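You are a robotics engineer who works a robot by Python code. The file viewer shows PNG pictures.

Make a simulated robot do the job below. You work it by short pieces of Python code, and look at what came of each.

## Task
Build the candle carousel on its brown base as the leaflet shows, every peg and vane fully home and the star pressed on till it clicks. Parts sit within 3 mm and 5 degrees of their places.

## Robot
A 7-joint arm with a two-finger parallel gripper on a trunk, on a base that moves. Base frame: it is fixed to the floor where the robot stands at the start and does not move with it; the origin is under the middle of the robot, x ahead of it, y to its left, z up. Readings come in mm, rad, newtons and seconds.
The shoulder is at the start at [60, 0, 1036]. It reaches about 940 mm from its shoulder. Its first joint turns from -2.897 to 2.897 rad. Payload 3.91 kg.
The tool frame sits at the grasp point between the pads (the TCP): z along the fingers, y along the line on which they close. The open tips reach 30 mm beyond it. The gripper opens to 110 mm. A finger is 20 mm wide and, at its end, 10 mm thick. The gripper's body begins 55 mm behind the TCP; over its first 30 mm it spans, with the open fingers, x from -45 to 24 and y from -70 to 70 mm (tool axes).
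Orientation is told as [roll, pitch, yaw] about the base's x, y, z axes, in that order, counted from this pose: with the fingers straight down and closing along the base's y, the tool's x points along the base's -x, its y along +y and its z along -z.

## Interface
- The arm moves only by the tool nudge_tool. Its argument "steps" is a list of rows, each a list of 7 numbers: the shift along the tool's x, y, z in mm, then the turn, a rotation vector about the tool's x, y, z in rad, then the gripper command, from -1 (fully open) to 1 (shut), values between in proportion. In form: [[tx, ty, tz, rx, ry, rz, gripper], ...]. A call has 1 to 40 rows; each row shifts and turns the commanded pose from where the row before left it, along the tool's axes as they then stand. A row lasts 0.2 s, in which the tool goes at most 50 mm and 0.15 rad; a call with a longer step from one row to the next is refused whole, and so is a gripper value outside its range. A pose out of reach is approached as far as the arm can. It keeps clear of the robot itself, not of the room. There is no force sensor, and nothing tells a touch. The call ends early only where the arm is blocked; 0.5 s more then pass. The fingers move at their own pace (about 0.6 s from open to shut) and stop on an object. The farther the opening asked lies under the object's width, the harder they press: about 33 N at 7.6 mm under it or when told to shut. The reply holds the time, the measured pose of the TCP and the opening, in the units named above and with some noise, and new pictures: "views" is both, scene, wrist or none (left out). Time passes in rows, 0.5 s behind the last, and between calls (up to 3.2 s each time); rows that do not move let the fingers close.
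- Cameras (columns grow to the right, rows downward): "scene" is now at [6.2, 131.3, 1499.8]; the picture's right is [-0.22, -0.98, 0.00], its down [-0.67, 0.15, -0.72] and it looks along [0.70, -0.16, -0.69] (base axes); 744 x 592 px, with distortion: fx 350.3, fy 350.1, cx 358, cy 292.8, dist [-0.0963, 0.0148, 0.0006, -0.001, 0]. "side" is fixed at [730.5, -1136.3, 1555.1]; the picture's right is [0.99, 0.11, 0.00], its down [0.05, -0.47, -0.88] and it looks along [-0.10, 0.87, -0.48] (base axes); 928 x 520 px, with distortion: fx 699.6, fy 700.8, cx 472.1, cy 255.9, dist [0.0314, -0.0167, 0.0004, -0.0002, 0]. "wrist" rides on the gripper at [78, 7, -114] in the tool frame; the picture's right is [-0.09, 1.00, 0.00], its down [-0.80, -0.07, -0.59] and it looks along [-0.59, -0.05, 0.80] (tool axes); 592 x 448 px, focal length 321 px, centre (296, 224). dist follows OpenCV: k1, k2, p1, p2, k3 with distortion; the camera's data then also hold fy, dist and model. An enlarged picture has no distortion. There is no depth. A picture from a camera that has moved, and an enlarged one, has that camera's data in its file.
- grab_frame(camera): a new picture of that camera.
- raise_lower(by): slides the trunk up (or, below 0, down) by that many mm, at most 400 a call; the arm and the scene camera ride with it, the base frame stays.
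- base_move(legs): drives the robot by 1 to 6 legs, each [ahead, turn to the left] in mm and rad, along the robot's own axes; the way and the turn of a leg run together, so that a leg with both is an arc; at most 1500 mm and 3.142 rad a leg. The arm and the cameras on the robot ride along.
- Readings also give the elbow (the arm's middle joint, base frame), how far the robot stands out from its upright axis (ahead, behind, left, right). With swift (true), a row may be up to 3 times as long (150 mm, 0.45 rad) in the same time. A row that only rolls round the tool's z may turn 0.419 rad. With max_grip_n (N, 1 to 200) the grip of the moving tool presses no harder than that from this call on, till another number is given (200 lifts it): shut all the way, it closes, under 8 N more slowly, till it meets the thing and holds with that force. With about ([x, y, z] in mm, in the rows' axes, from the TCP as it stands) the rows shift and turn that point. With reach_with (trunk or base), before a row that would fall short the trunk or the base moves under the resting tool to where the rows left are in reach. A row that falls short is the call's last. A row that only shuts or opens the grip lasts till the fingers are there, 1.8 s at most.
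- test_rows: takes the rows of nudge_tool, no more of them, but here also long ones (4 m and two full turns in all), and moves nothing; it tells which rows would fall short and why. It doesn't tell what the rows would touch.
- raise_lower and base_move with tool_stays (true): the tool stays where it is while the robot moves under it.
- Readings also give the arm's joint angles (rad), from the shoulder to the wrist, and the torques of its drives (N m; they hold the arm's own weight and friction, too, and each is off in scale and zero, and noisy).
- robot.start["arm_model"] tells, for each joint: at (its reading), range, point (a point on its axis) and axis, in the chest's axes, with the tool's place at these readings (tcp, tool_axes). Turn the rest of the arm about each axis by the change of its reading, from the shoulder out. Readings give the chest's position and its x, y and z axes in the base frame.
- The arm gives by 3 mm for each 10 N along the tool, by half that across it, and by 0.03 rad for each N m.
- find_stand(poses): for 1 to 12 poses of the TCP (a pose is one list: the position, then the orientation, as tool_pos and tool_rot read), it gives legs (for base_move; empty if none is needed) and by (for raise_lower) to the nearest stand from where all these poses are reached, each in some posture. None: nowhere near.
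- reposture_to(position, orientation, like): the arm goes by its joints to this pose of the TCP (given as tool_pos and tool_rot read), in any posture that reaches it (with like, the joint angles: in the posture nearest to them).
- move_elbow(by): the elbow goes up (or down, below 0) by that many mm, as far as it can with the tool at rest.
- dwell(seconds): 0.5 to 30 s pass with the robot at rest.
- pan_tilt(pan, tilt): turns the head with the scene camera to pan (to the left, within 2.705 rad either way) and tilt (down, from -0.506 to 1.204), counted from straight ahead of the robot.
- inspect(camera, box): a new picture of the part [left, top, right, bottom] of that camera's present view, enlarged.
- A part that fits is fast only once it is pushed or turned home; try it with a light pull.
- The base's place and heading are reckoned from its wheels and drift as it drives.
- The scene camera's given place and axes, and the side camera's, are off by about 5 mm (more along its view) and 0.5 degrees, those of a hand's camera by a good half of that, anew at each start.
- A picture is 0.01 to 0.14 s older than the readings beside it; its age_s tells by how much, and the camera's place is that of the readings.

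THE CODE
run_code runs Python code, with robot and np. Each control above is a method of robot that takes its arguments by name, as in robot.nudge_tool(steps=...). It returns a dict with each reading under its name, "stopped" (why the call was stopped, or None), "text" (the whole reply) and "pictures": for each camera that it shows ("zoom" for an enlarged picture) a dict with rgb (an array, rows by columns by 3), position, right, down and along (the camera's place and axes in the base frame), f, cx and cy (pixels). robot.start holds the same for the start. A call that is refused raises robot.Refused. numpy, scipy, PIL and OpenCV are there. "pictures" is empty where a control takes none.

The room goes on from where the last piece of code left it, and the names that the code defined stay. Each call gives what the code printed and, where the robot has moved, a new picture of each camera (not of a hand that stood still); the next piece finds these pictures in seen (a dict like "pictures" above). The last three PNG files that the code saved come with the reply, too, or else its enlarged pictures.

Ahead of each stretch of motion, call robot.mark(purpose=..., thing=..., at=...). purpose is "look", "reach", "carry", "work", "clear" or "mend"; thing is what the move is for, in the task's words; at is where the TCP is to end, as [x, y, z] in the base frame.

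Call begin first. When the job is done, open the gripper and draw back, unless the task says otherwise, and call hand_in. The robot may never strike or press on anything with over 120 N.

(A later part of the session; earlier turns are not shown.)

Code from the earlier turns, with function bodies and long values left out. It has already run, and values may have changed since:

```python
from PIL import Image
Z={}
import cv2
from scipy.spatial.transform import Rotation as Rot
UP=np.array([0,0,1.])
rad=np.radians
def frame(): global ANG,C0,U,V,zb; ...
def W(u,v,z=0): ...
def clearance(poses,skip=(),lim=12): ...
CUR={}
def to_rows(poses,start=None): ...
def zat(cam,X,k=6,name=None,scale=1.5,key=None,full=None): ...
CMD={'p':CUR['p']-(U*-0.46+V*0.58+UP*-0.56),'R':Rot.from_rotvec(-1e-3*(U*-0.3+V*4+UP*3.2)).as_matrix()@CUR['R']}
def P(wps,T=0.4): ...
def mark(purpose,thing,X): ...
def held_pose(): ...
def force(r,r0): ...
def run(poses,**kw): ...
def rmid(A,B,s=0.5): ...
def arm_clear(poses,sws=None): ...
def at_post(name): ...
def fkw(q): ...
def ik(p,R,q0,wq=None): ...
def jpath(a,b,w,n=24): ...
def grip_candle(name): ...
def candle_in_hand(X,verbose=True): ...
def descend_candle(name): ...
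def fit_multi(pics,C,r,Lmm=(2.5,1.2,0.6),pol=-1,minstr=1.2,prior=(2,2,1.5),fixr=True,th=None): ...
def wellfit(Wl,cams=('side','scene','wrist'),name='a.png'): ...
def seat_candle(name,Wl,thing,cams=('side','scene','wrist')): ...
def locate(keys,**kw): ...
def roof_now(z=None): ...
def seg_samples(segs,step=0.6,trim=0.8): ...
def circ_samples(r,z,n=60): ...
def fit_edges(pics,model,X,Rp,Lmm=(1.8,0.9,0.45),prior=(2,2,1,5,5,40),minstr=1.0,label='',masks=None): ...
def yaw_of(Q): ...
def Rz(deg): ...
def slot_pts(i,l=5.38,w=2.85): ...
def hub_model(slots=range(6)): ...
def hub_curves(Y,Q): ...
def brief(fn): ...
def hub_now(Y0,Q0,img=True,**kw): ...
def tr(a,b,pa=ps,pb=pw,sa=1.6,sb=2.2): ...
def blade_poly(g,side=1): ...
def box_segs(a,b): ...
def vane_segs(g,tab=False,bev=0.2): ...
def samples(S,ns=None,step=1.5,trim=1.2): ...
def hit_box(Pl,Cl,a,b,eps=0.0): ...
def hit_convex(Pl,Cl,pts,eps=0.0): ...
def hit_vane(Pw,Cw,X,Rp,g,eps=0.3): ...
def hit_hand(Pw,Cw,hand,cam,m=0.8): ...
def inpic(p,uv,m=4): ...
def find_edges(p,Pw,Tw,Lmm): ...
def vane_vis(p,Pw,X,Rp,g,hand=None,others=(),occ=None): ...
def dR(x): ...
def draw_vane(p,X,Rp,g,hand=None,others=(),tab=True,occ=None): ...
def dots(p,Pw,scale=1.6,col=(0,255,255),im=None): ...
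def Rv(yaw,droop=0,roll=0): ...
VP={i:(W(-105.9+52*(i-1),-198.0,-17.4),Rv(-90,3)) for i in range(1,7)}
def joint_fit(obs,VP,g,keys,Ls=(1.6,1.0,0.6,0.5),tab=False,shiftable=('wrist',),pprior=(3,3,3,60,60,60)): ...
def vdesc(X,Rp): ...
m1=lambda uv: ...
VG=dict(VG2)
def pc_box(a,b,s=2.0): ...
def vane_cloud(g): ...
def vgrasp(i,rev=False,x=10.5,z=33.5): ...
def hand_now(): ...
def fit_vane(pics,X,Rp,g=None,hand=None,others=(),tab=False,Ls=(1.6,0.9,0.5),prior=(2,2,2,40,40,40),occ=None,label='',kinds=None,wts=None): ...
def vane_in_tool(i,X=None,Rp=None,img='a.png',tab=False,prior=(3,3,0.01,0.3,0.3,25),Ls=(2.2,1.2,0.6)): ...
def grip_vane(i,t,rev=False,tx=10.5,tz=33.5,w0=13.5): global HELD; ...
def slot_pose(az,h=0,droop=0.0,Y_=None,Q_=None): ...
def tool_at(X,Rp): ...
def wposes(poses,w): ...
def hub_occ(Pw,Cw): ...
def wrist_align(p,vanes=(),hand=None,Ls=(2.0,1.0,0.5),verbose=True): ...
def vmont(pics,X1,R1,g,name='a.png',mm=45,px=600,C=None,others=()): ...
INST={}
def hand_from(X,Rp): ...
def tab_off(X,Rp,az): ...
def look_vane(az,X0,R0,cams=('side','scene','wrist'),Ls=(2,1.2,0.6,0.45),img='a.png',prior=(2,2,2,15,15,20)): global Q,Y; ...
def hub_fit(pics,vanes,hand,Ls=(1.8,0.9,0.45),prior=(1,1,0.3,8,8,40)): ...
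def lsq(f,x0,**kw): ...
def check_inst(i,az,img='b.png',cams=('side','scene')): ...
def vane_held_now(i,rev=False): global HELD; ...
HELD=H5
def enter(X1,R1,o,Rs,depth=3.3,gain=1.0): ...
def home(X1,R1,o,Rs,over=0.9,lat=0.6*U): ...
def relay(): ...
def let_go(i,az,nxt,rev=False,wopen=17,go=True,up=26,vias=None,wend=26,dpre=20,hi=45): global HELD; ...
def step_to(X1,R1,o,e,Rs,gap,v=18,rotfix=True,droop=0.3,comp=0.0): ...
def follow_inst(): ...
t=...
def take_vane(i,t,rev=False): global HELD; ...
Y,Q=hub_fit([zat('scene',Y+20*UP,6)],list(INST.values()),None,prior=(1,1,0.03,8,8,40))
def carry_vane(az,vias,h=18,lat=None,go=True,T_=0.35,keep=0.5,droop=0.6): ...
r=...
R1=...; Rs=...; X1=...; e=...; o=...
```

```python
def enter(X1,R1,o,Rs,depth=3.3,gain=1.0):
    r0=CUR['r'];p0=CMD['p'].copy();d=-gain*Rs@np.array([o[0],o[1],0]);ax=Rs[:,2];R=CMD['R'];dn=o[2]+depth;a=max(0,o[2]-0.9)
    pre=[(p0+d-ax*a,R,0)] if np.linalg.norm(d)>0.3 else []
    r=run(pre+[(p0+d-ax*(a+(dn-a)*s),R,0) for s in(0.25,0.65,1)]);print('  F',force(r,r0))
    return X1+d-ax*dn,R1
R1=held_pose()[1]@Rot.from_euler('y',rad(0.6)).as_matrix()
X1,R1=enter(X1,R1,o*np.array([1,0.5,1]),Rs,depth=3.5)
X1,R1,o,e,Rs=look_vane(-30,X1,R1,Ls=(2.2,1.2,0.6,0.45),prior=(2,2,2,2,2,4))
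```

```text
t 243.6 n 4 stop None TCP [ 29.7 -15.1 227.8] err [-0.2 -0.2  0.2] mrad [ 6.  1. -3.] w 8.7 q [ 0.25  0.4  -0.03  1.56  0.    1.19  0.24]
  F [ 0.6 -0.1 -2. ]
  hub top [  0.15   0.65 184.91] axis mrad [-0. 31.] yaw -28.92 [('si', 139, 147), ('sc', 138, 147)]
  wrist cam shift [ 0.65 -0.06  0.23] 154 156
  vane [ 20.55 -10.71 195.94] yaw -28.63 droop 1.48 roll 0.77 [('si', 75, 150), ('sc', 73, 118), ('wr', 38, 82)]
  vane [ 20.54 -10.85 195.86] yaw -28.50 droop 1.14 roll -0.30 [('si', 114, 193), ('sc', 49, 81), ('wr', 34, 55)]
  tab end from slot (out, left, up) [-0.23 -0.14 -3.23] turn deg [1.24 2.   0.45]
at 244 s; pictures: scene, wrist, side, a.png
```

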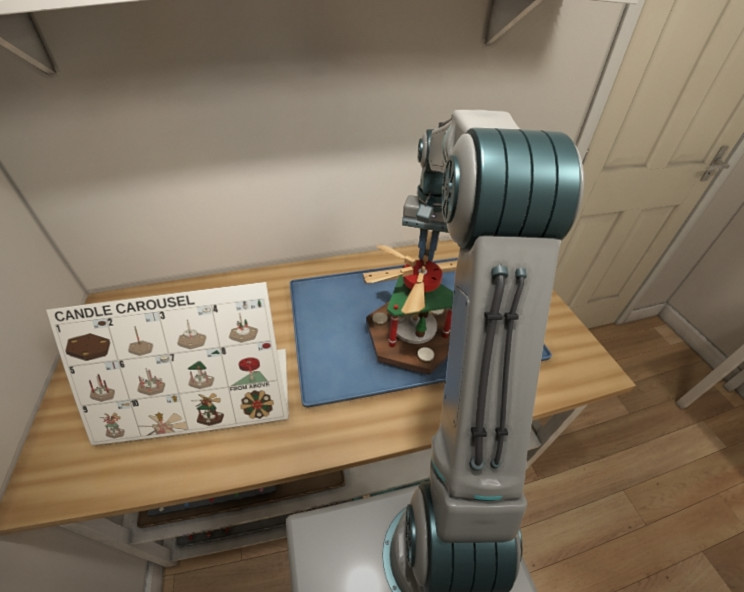

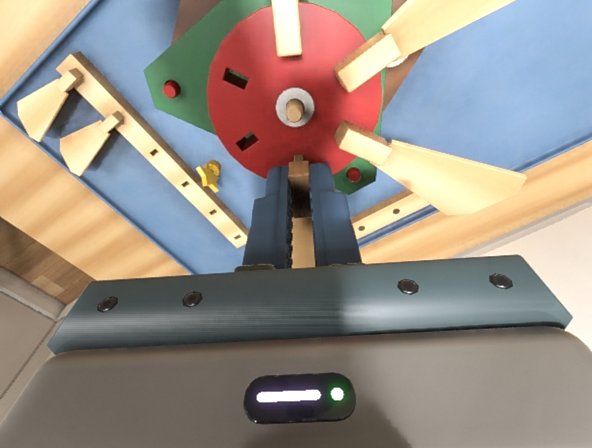

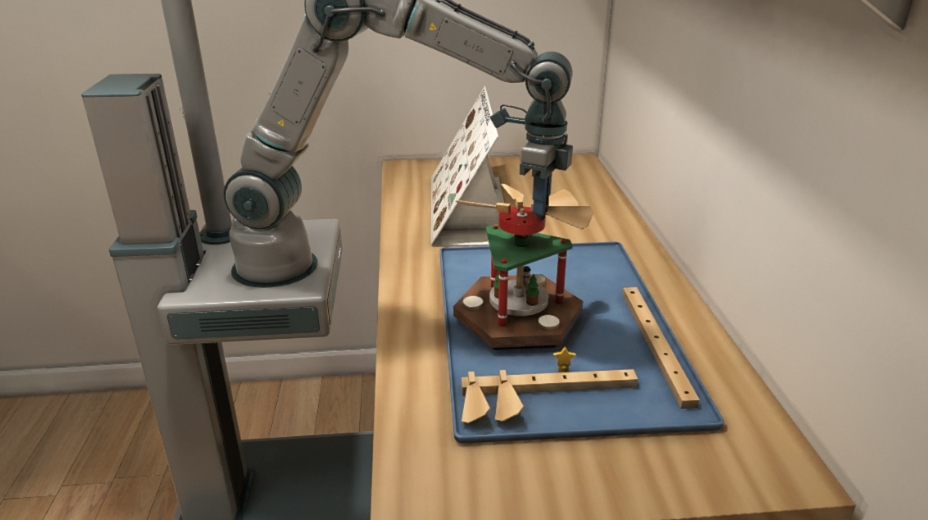

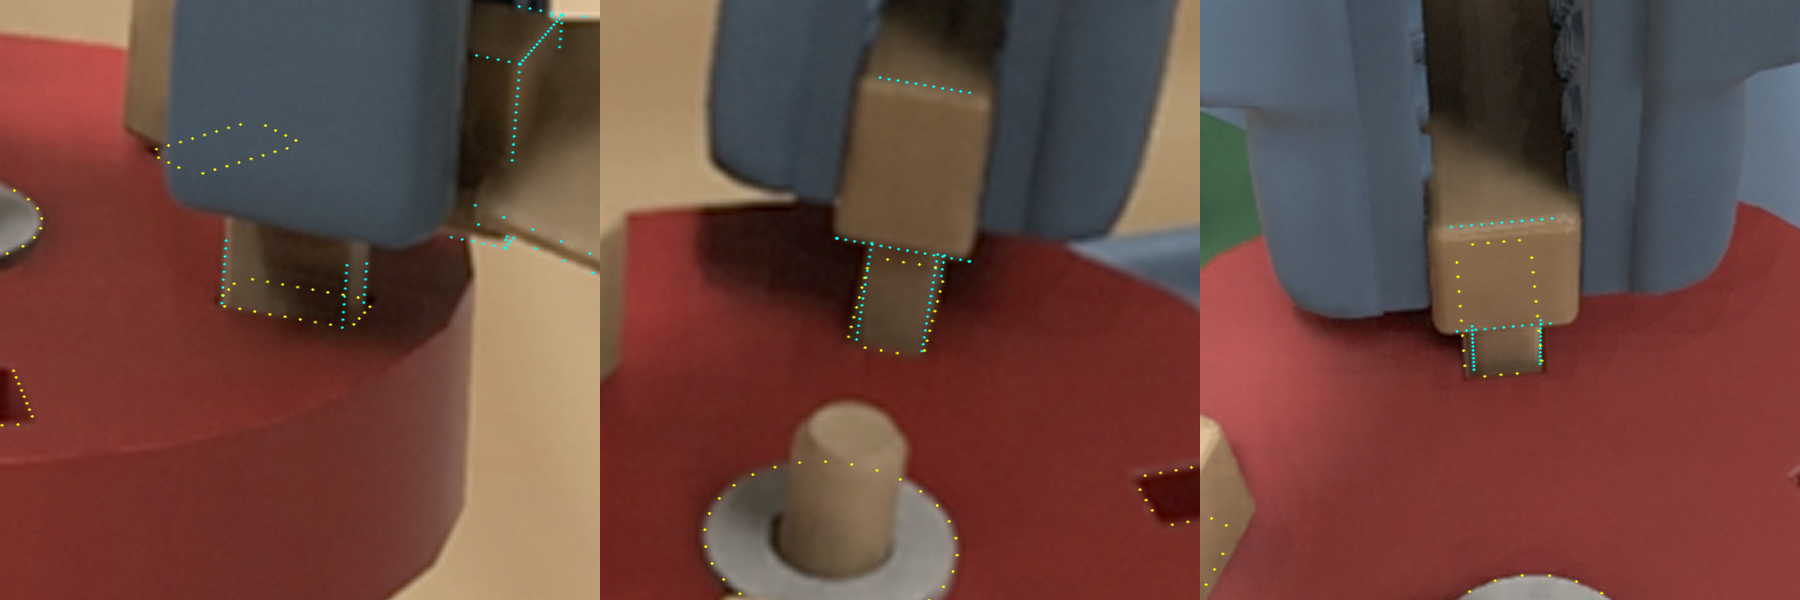

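```python
X1,R1=home(X1,R1,o,Rs,over=1.8,lat=0.6*U)
X1,R1,o,e,Rs=look_vane(-30,X1-0.8*UP,R1,Ls=(1.8,1.0,0.6,0.45),prior=(2,2,2,2,2,4))
vmont(Z['last'][:2],X1,R1,VG,'b.png',mm=130,px=800,C=Y+25*UP)
```

```text
t 244.8 n 5 stop None TCP [ 30.1 -15.3 216. ] err [-0.4 -0.2  0.9] mrad [ 6.  1. -2.] w 8.7 q [ 0.28  0.41  0.01  1.57 -0.01  1.17  0.26]
  F [ 0.4 -0.1 -2.3]
  hub top [  0.52   0.63 184.84] axis mrad [18.  8.] yaw -28.85 [('si', 92, 93), ('sc', 83, 84)]
  wrist cam shift [ 0.69 -0.09  0.97] 144 151
  vane [ 20.47 -11.06 185.2 ] yaw -27.90 droop 1.89 roll 1.40 [('si', 69, 129), ('sc', 84, 101), ('wr', 65, 85)]
  vane [ 20.59 -10.81 185.26] yaw -28.16 droop 1.83 roll 1.22 [('si', 71, 171), ('sc', 33, 44), ('wr', 15, 32)]
  tab end from slot (out, left, up) [ -0.51   0.23 -13.03] turn deg [2.1  1.13 0.69]
at 245 s; pictures: scene, wrist, side, a.png, b.png
```

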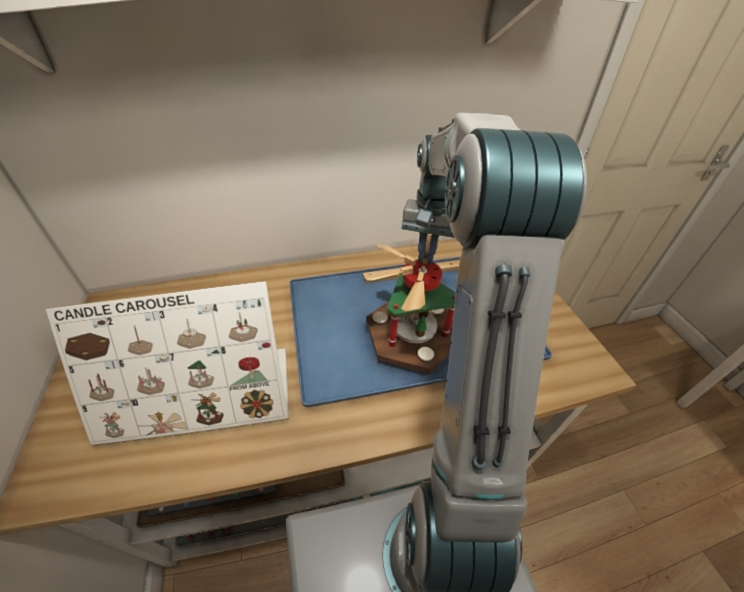

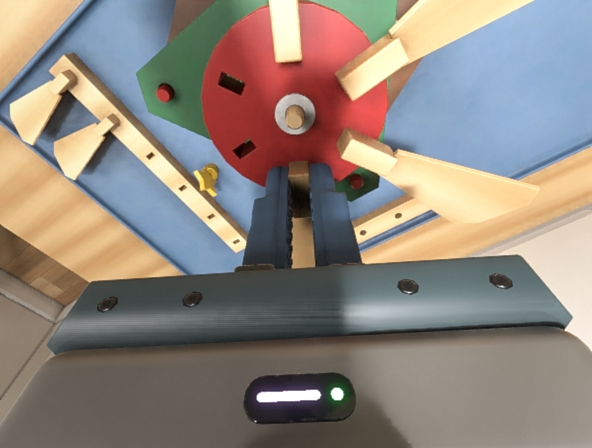

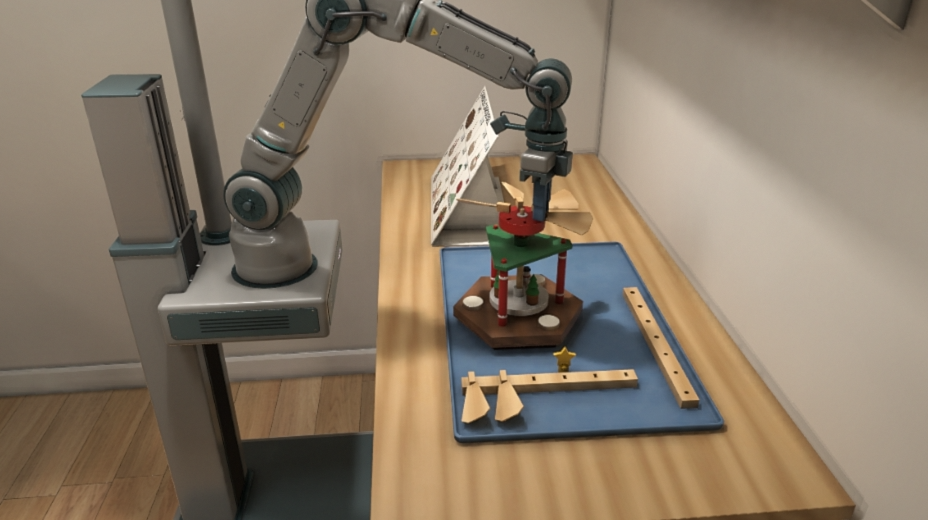

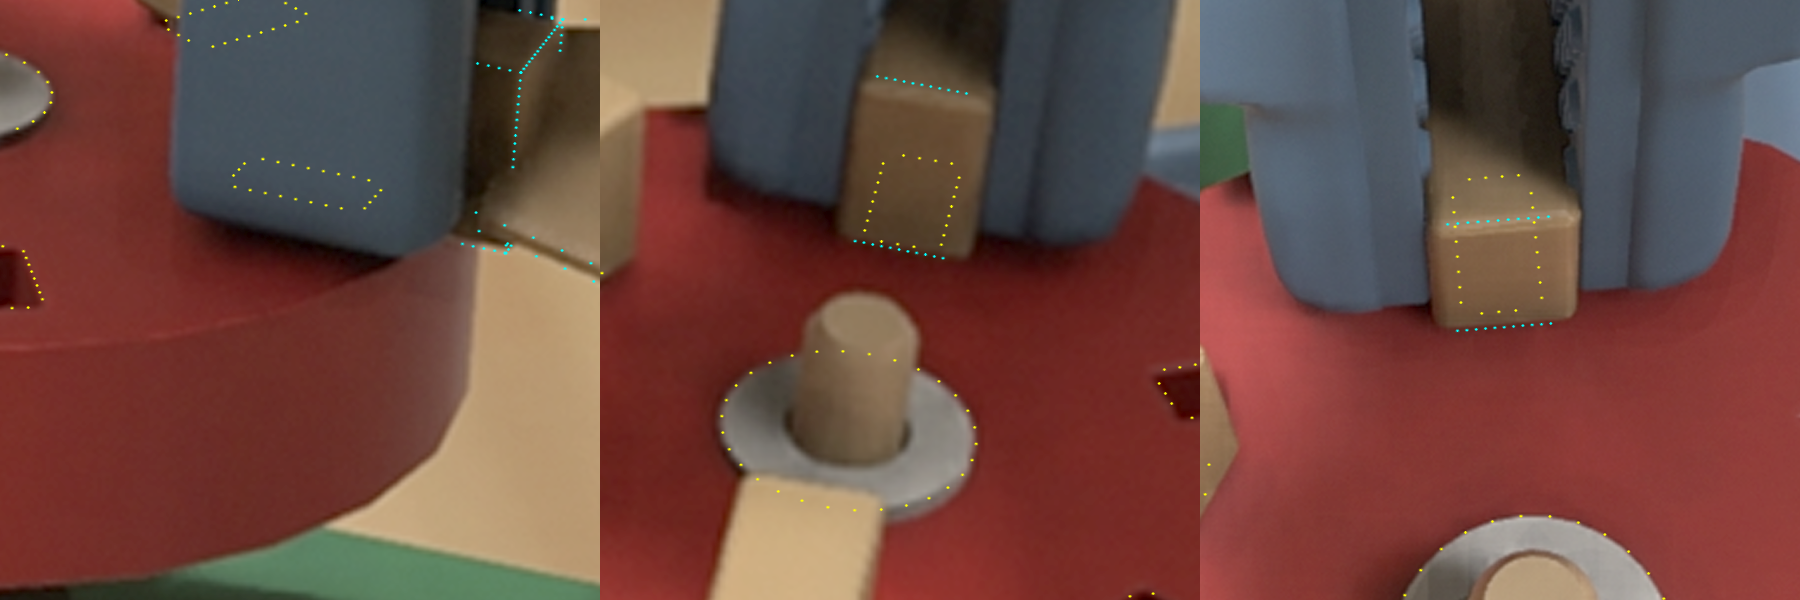

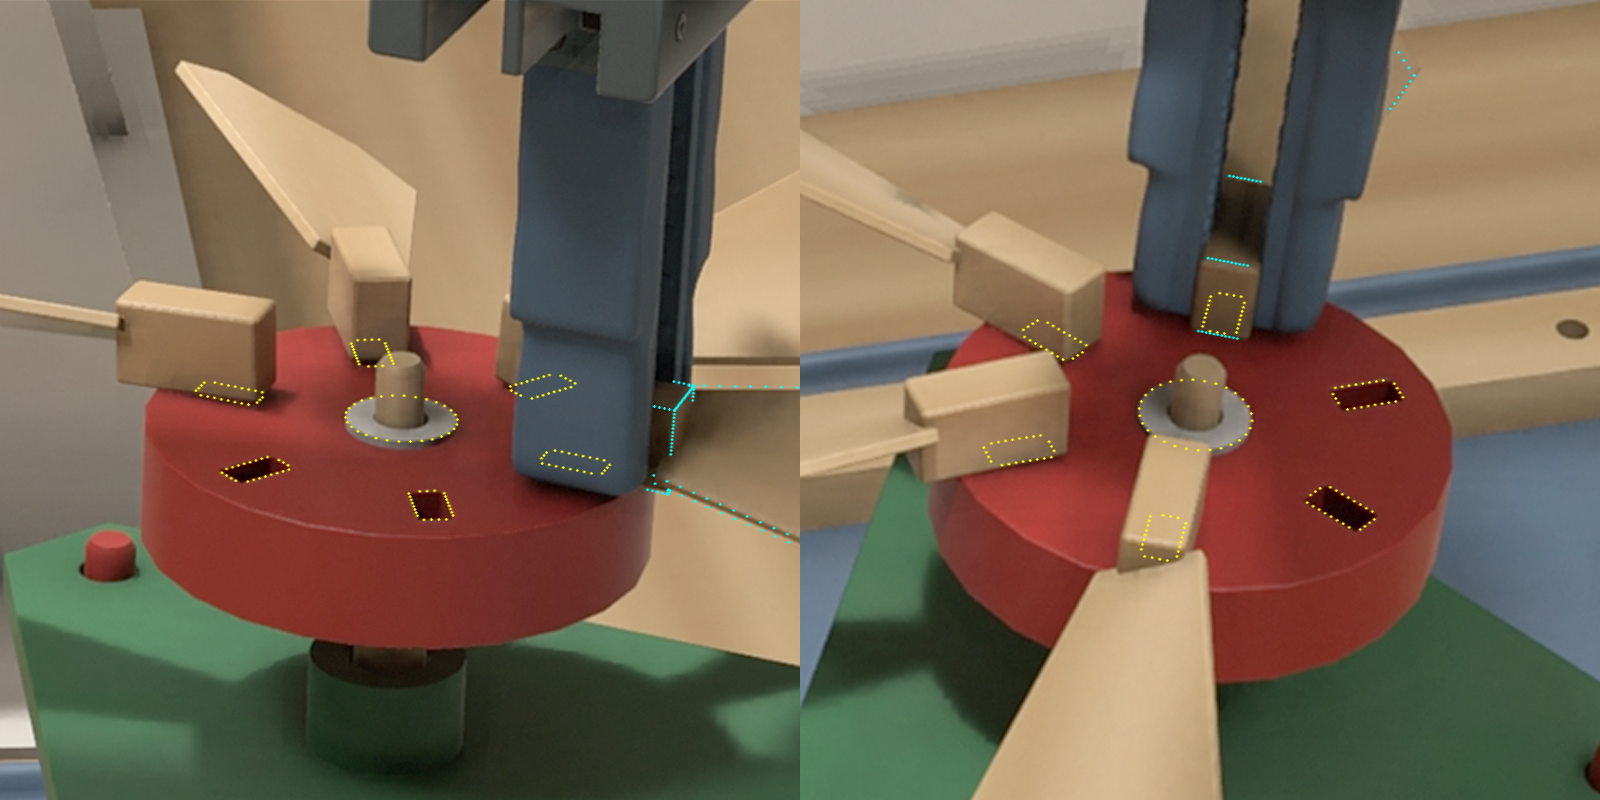

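```python
r=let_go(3,-30,2,vias=lambda p0,Rc,pre,Rg:[(W(10,-75,250),rmid(Rc,Rg,0.4),22,200),(W(-48,-195,200),Rg,26,220)])
if r:
    t,X1,R1=vane_in_tool(2)
```

```text
{'hub/tip': (1.9, 0), 'vane3/tip': (3.3, 0), 'vane6/tip': (6.1, 0)} (119.8, 16, 30) every row is in reach 17
t 246.5 n 4 stop None TCP [ 26.3 -26.6 243.6] err [-0.7 -1.2 -0. ] mrad [2. 1. 4.] w 18.0 q [ 0.29  0.39 -0.01  1.52 -0.01  1.24  0.3 ]
t 249.7 n 14 stop None TCP [ -55.9 -212.4   35. ] err [-2.  -1.  -0.5] mrad [4. 1. 2.] w 26.1 q [ 0.54  0.69 -0.22  1.69  0.25  0.82  0.7 ]
  wrist [ -55.6  -197.95  -17.4 ] yaw -90.27 droop 2.90 roll 0.01 [('wr', 117, 199)]
  origin in tool [11.57  0.36 53.08]
at 250 s; pictures: scene, wrist, side, a.png
```

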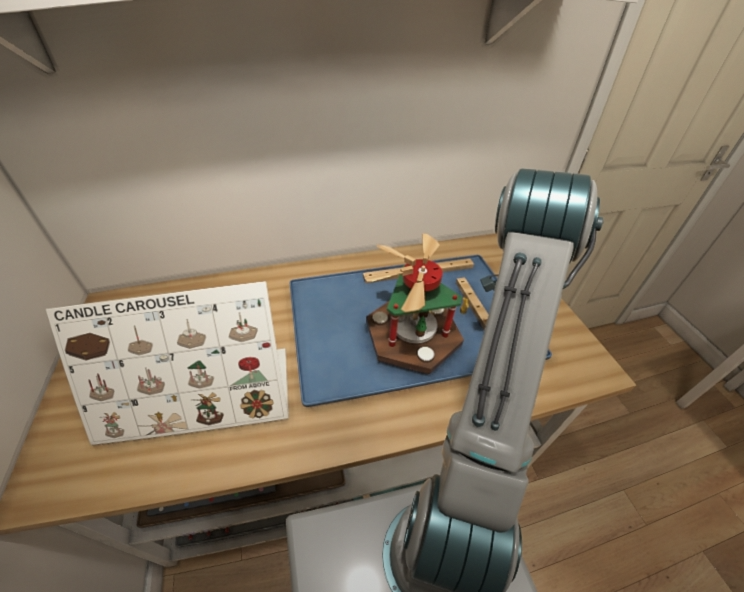

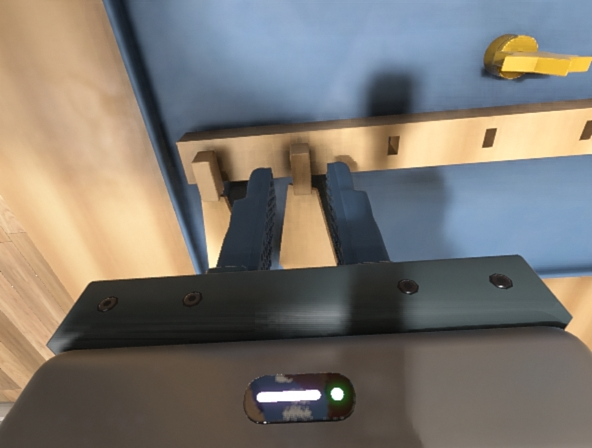

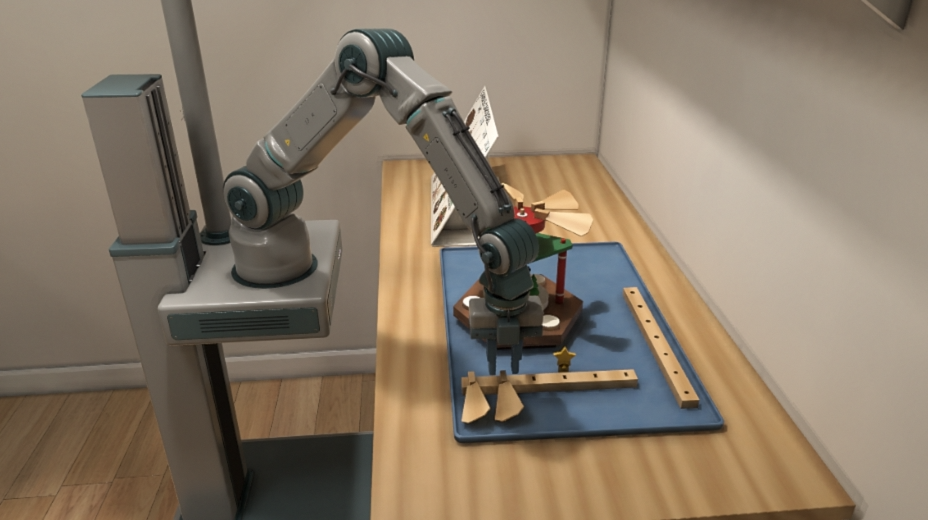

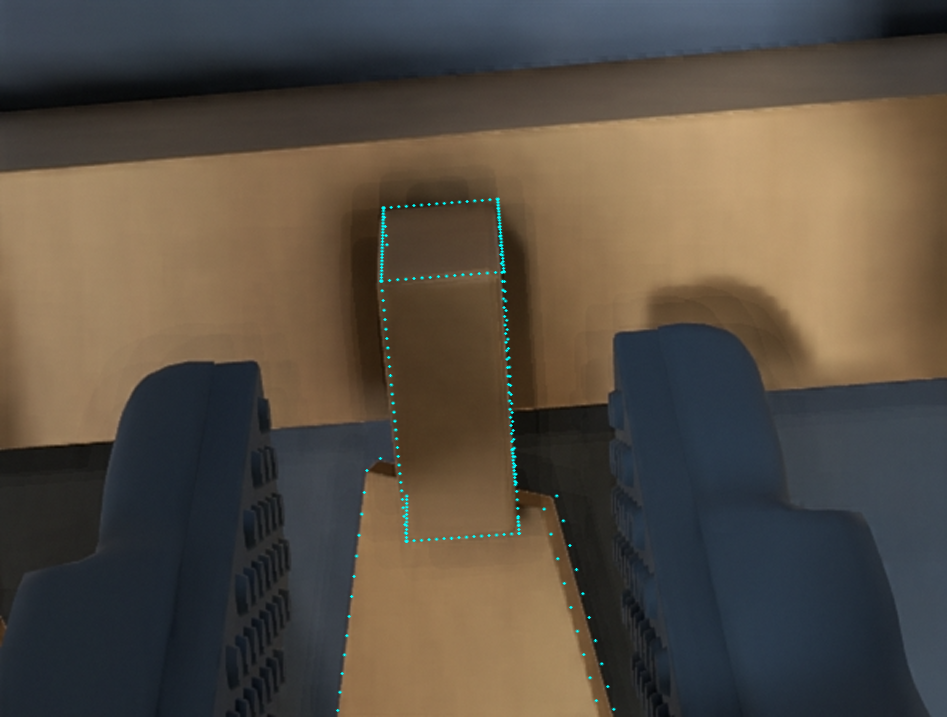

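```python
r=take_vane(2,t)
Y,Q=hub_fit([zat('scene',Y+20*UP,6)],list(INST.values()),None,Ls=(2.5,1.5,0.9,0.45),prior=(1,1,0.03,20,20,40));follow_inst();relay()
```

```text
t 251.2 n 4 stop None TCP [ -54.9 -210.3   15.3] err [-0.6 -0.8 -0.9] mrad [ 5. -1.  3.] w 16.9 q [ 0.54  0.72 -0.21  1.7   0.26  0.78  0.69]
  wrist [ -54.88 -198.26  -17.4 ] yaw -89.75 droop 2.90 roll 0.01 [('wr', 117, 179)]
  origin in tool [10.23 -0.04 33.3 ]
t 251.7 n 2 stop None TCP [ -54.8 -210.3   15.2] err [-0.4 -0.8 -1. ] mrad [5. 1. 3.] w 8.9 q [ 0.54  0.73 -0.21  1.7   0.26  0.78  0.69]
  F [-0.8  0.2  0.2]
  hub top [  0.29   0.69 184.84] axis mrad [18. 26.] yaw -29.15 [('sc', 127, 127)]
at 252 s; pictures: scene, wrist, side, n.png, a.png
```

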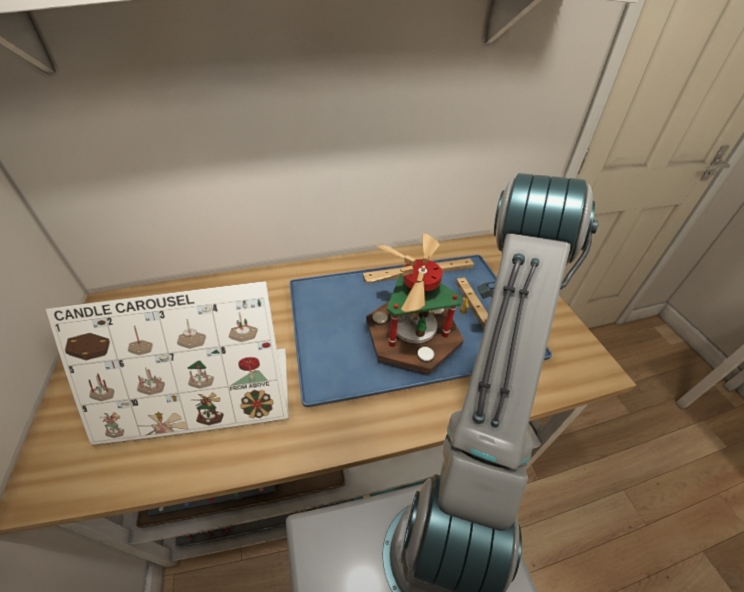

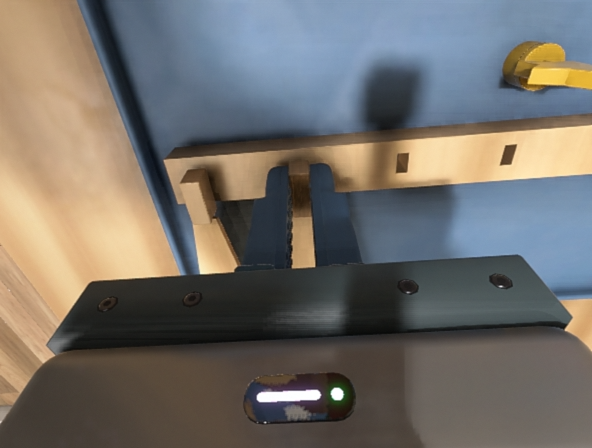

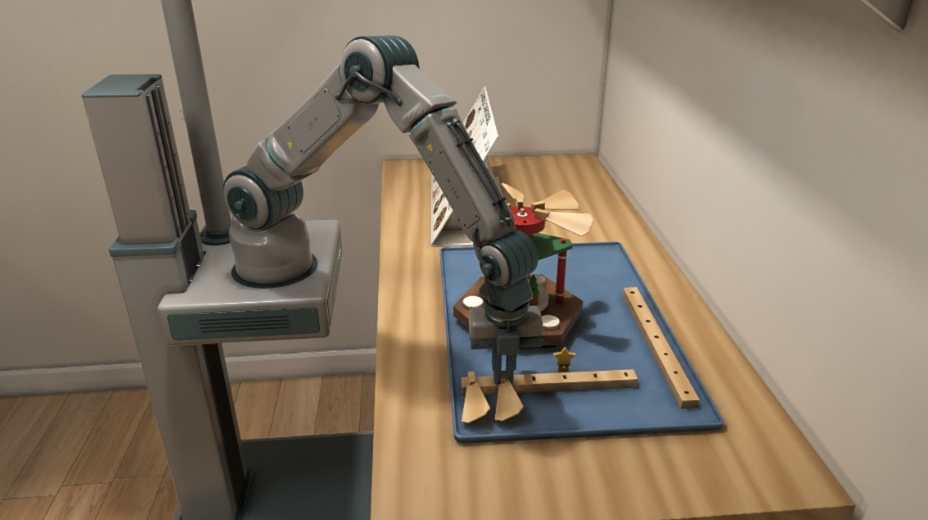

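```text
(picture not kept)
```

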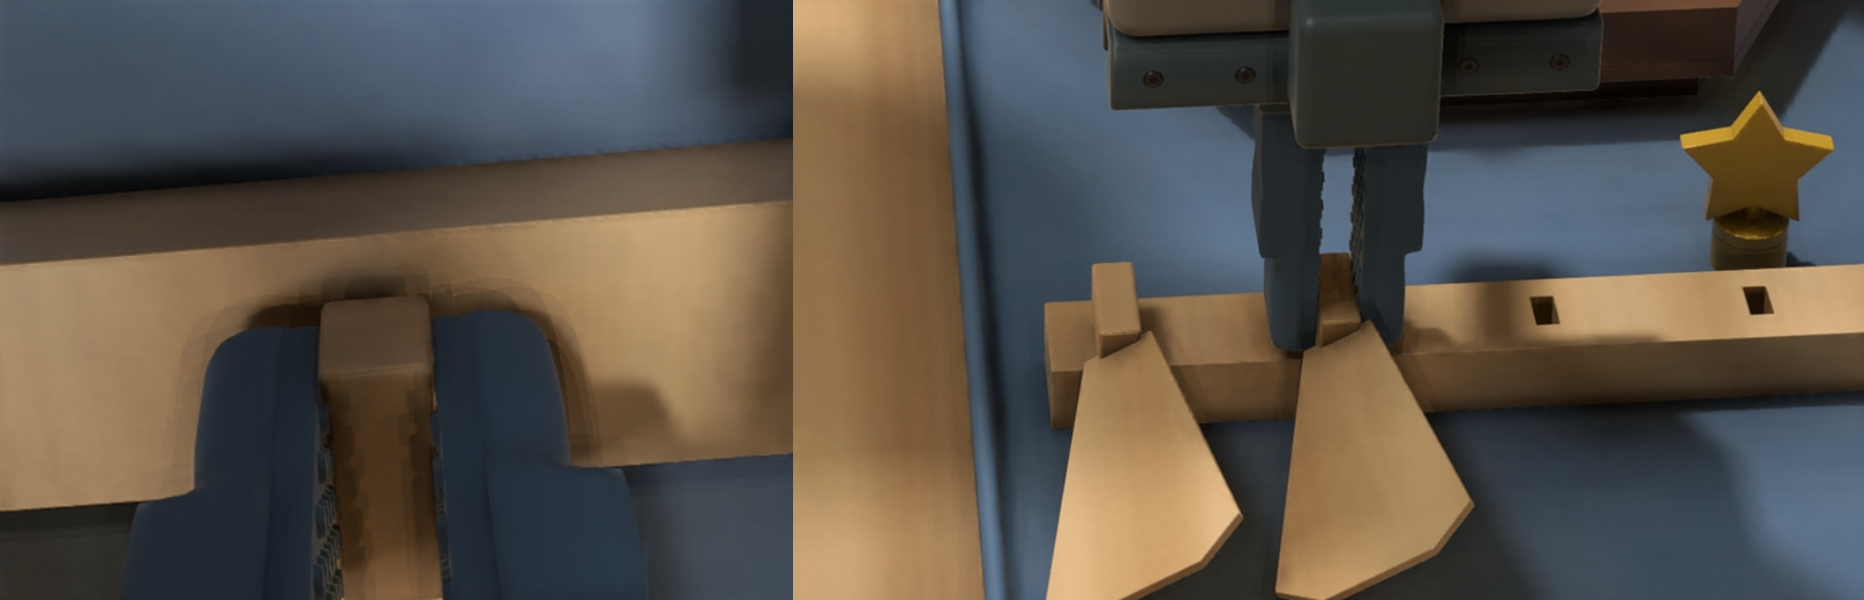

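```python
r=carry_vane(-150,lambda p0,Rc,pt,Rtt:[(p0+75*UP,Rc,0,160),(W(-48,-165,225),rmid(Rc,Rtt,0.35),0,220),(W(-32,-35,262),rmid(Rc,Rtt,0.95),0,220),(pt+15*UP,Rtt,0,130)],droop=0.0)
if r:
    X1,R1,o,e,Rs=look_vane(-150,*held_pose(),Ls=(2.5,1.3,0.7,0.45),prior=(2,2,2,4,4,6))
```

```text
{'tray/held': (7.2, 0), 'vrack/tip': (6.6, 0), 'vrack/held': (0.2, 1), 'vane1/held': (7.1, 2), 'hub/held': (4.3, 15), 'vane4/tip': (9.7, 15)} (108.2, 0, 38) every row is in reach 16
t 255.3 n 16 stop None TCP [-28.2 -16.2 237.1] err [-0.5 -0.8 -0. ] mrad [ 6. -1.  4.] w 8.9 q [-0.05  0.27 -0.42  1.75  0.11  1.15  2.2 ]
  hub top [  0.26   0.77 184.88] axis mrad [20. 28.] yaw -29.05 [('si', 130, 140), ('sc', 66, 67)]
  wrist cam shift [ 0.87 -1.04  0.8 ] 95 126
  vane [-19.01 -11.89 204.29] yaw -149.87 droop -0.14 roll 0.19 [('si', 113, 179), ('sc', 38, 95), ('wr', 44, 118)]
  vane [-19.02 -11.88 204.28] yaw -149.82 droop -0.21 roll 0.33 [('si', 160, 254), ('sc', 51, 123), ('wr', 41, 62)]
  tab end from slot (out, left, up) [-0.06  1.    4.87] turn deg [-0.47  1.59 -0.77]
at 255 s; pictures: scene, wrist, side, a.png
```

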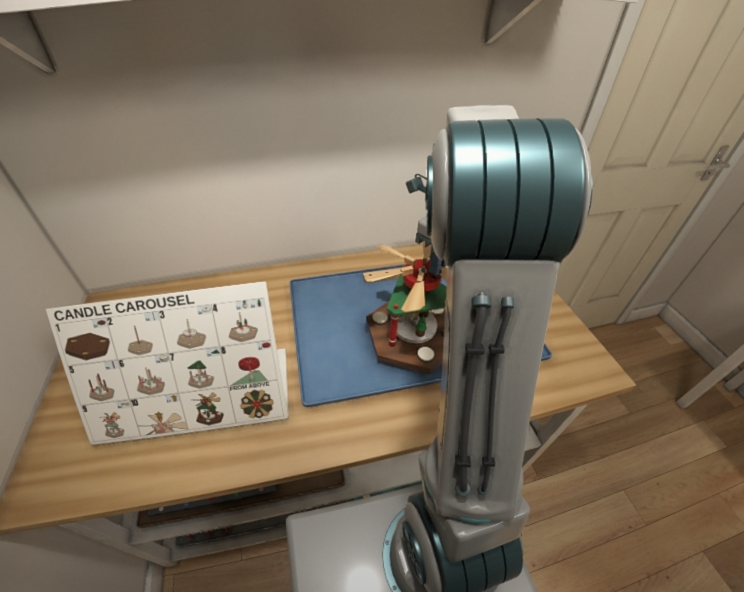

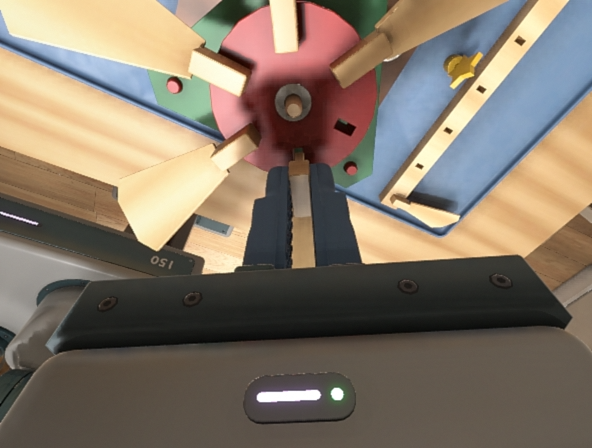

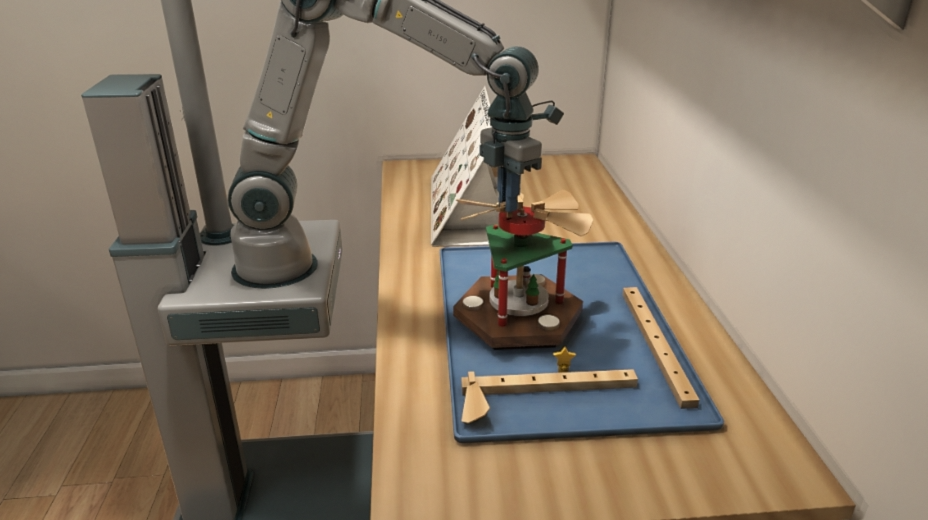

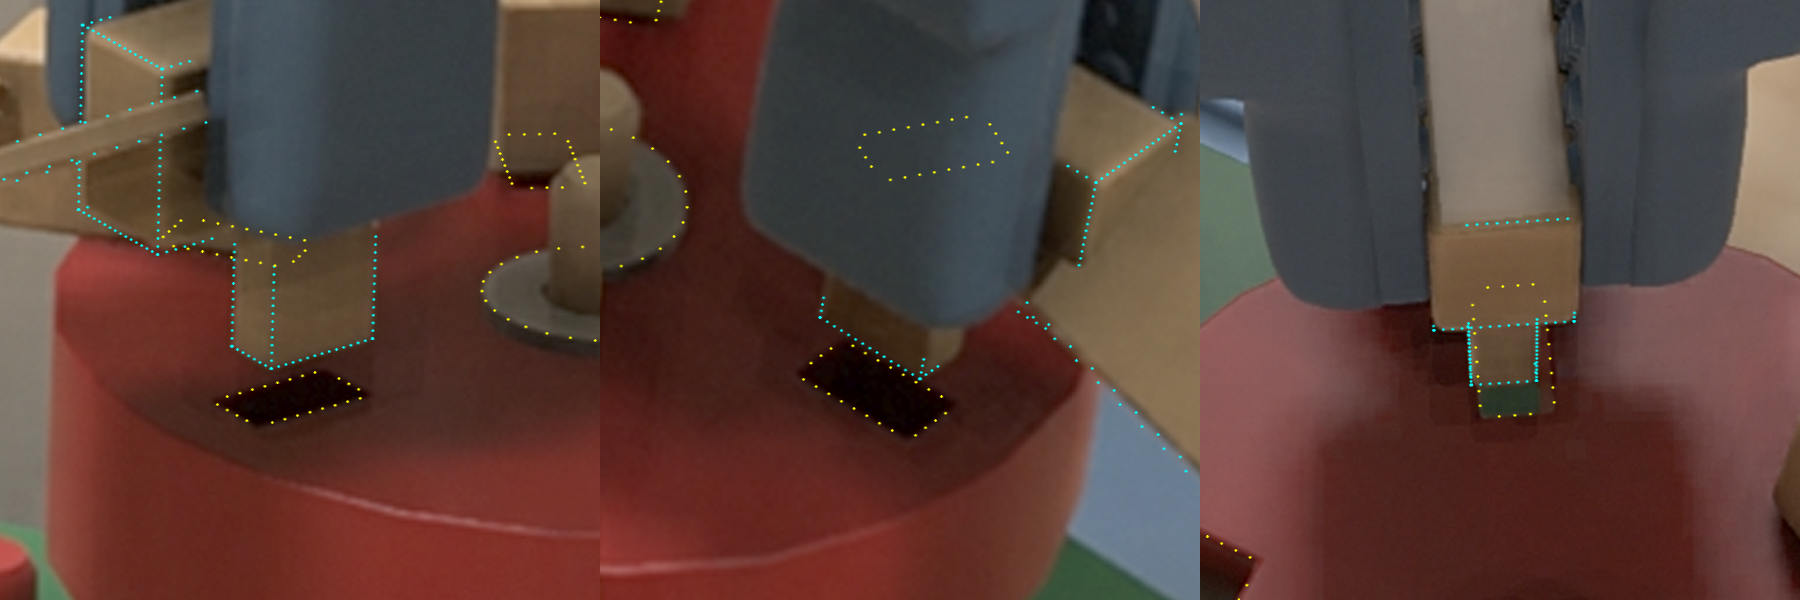

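```python
PR=(2,2,2,3,3,5)
X1,R1=step_to(X1,R1,o*np.array([0.7,0.7,1]),e,Rs,1.3,v=12,rotfix=False)
X1,R1,o,e,Rs=look_vane(-150,X1,R1,prior=PR)
if abs(o[0])<0.7 and abs(o[1])<0.7:
    X1,R1=enter(X1,R1,o,Rs,depth=3.5,gain=0.85)
    X1,R1,o,e,Rs=look_vane(-150,X1,R1,Ls=(2.2,1.2,0.6,0.45),img='b.png',prior=PR)
```

```text
tracking [ 0.14 -1.01  0.  ]
t 256.2 n 3 stop None TCP [-29.3 -15.4 233.4] err [-1.5 -0.2 -0.1] mrad [ 6. -1.  3.] w 8.9 q [-0.05  0.27 -0.42  1.76  0.11  1.14  2.2 ]
  hub top [  0.27   0.76 184.88] axis mrad [18. 27.] yaw -28.99 [('si', 106, 120), ('sc', 55, 59)]
  wrist cam shift [ 0.7  -1.76  0.66] 110 123
  vane [-20.01 -11.84 200.68] yaw -150.06 droop -0.00 roll 0.34 [('si', 112, 177), ('sc', 44, 107), ('wr', 25, 63)]
  vane [-20.03 -11.82 200.65] yaw -149.77 droop -0.24 roll 0.35 [('si', 163, 252), ('sc', 74, 131), ('wr', 26, 62)]
  tab end from slot (out, left, up) [0.66 0.33 1.29] turn deg [-0.46  1.43 -0.78]
t 257.4 n 4 stop None TCP [-28.3 -15.1 228.5] err [-0.1 -0.3 -0.4] mrad [ 6. -2.  5.] w 8.9 q [-0.05  0.28 -0.42  1.76  0.11  1.13  2.2 ]
  F [-0.7 -0.4  0.3]
  hub top [  1.27   1.47 185.02] axis mrad [31. 33.] yaw -28.90 [('si', 71, 81), ('sc', 29, 31)]
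  wrist cam shift [ 1.35 -0.91  0.92] 107 123
  vane [-18.39 -10.69 196.04] yaw -149.86 droop -0.15 roll 0.31 [('si', 82, 149), ('sc', 27, 80), ('wr', 38, 97)]
  vane [-18.41 -10.68 196.06] yaw -149.72 droop -0.28 roll 0.24 [('si', 130, 228), ('sc', 56, 122), ('wr', 18, 55)]
  tab end from slot (out, left, up) [-0.27  0.16 -3.82] turn deg [-0.49  2.2  -0.84]
at 257 s; pictures: scene, wrist, side, a.png, b.png
```

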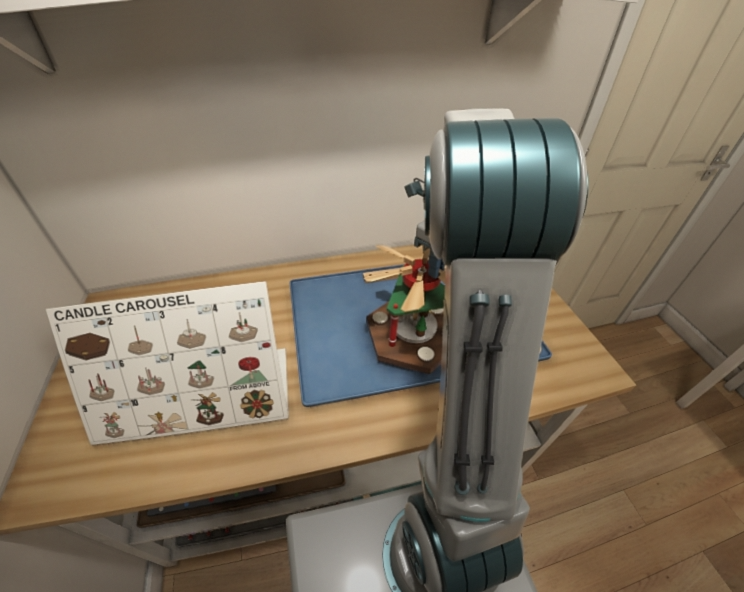

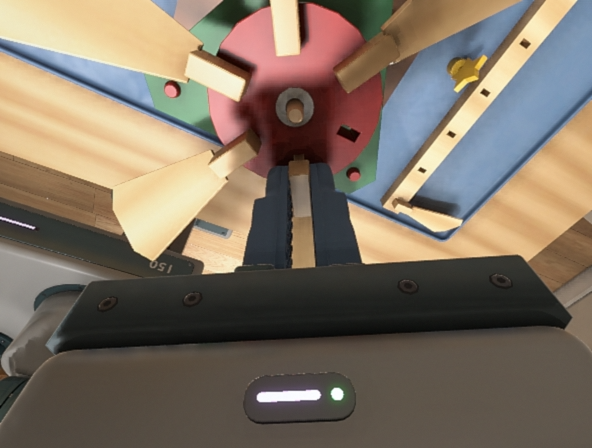

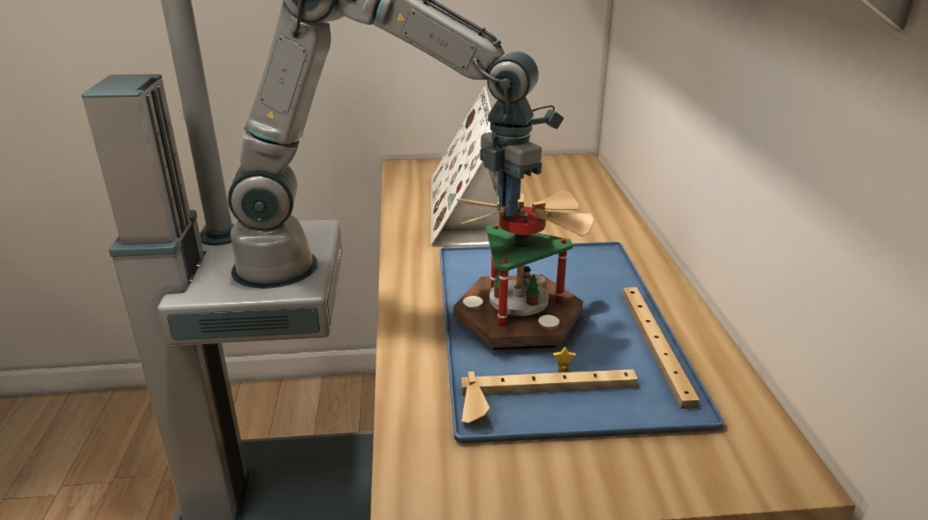

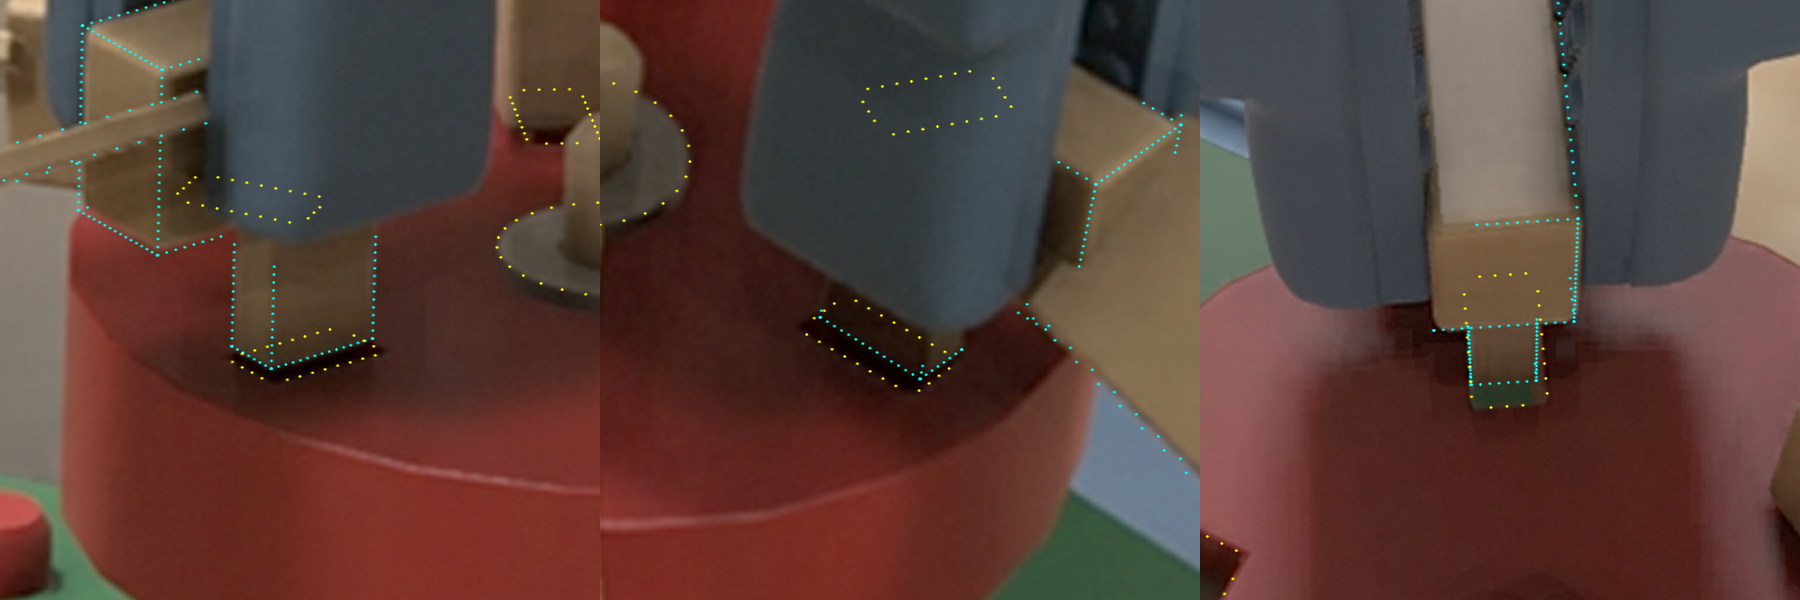

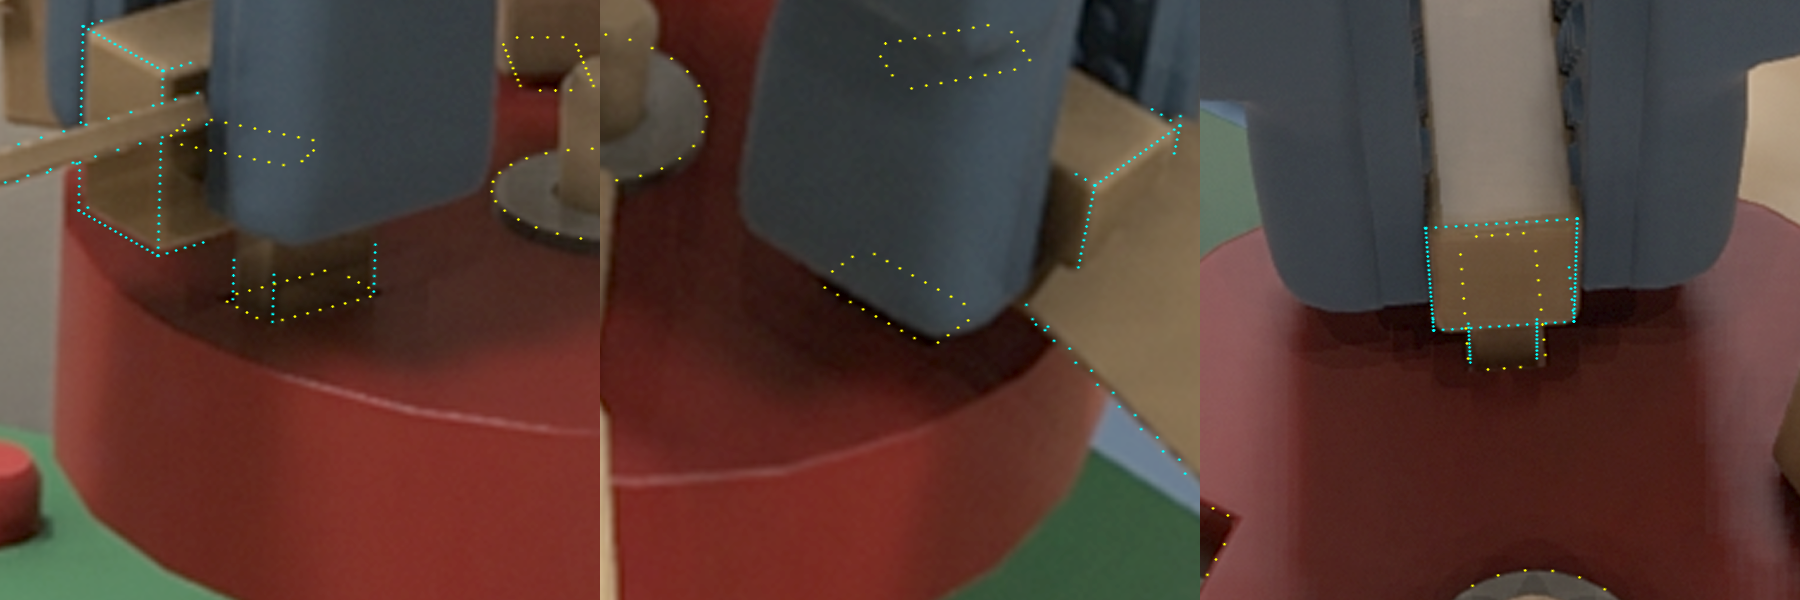

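```python
X1,R1=home(X1,R1,o,Rs,over=2.2,lat=-0.6*U-0.7*V)
X1,R1,o,e,Rs=look_vane(-150,X1-1.2*UP-0.8*U-0.6*V,R1,Ls=(1.8,1.0,0.6,0.45),prior=PR)
vmont(Z['last'][:2],X1,R1,VG,'b.png',mm=130,px=800,C=Y+25*UP)
```

```text
t 258.7 n 5 stop None TCP [-29.  -15.7 217. ] err [-0.1  0.2  0.7] mrad [ 5. -3.  4.] w 8.9 q [-0.04  0.29 -0.42  1.78  0.12  1.1   2.2 ]
  F [ 0.   0.9 -2.4]
  hub top [  0.42   0.52 184.86] axis mrad [-9.  2.] yaw -28.86 [('si', 28, 28), ('sc', 23, 24)]
  wrist cam shift [ 1.41 -1.62  1.01] 89 106
  vane [-19.01 -11.98 184.82] yaw -149.80 droop -0.08 roll 0.36 [('si', 109, 161), ('sc', 36, 84), ('wr', 36, 89)]
  vane [-18.74 -12.1  185.05] yaw -149.99 droop 0.09 roll 0.45 [('si', 163, 235), ('sc', 56, 120), ('wr', 12, 33)]
  tab end from slot (out, left, up) [ -0.34   0.78 -13.24] turn deg [ 0.09 -0.27 -1.13]
at 259 s; pictures: scene, wrist, side, a.png, b.png
```

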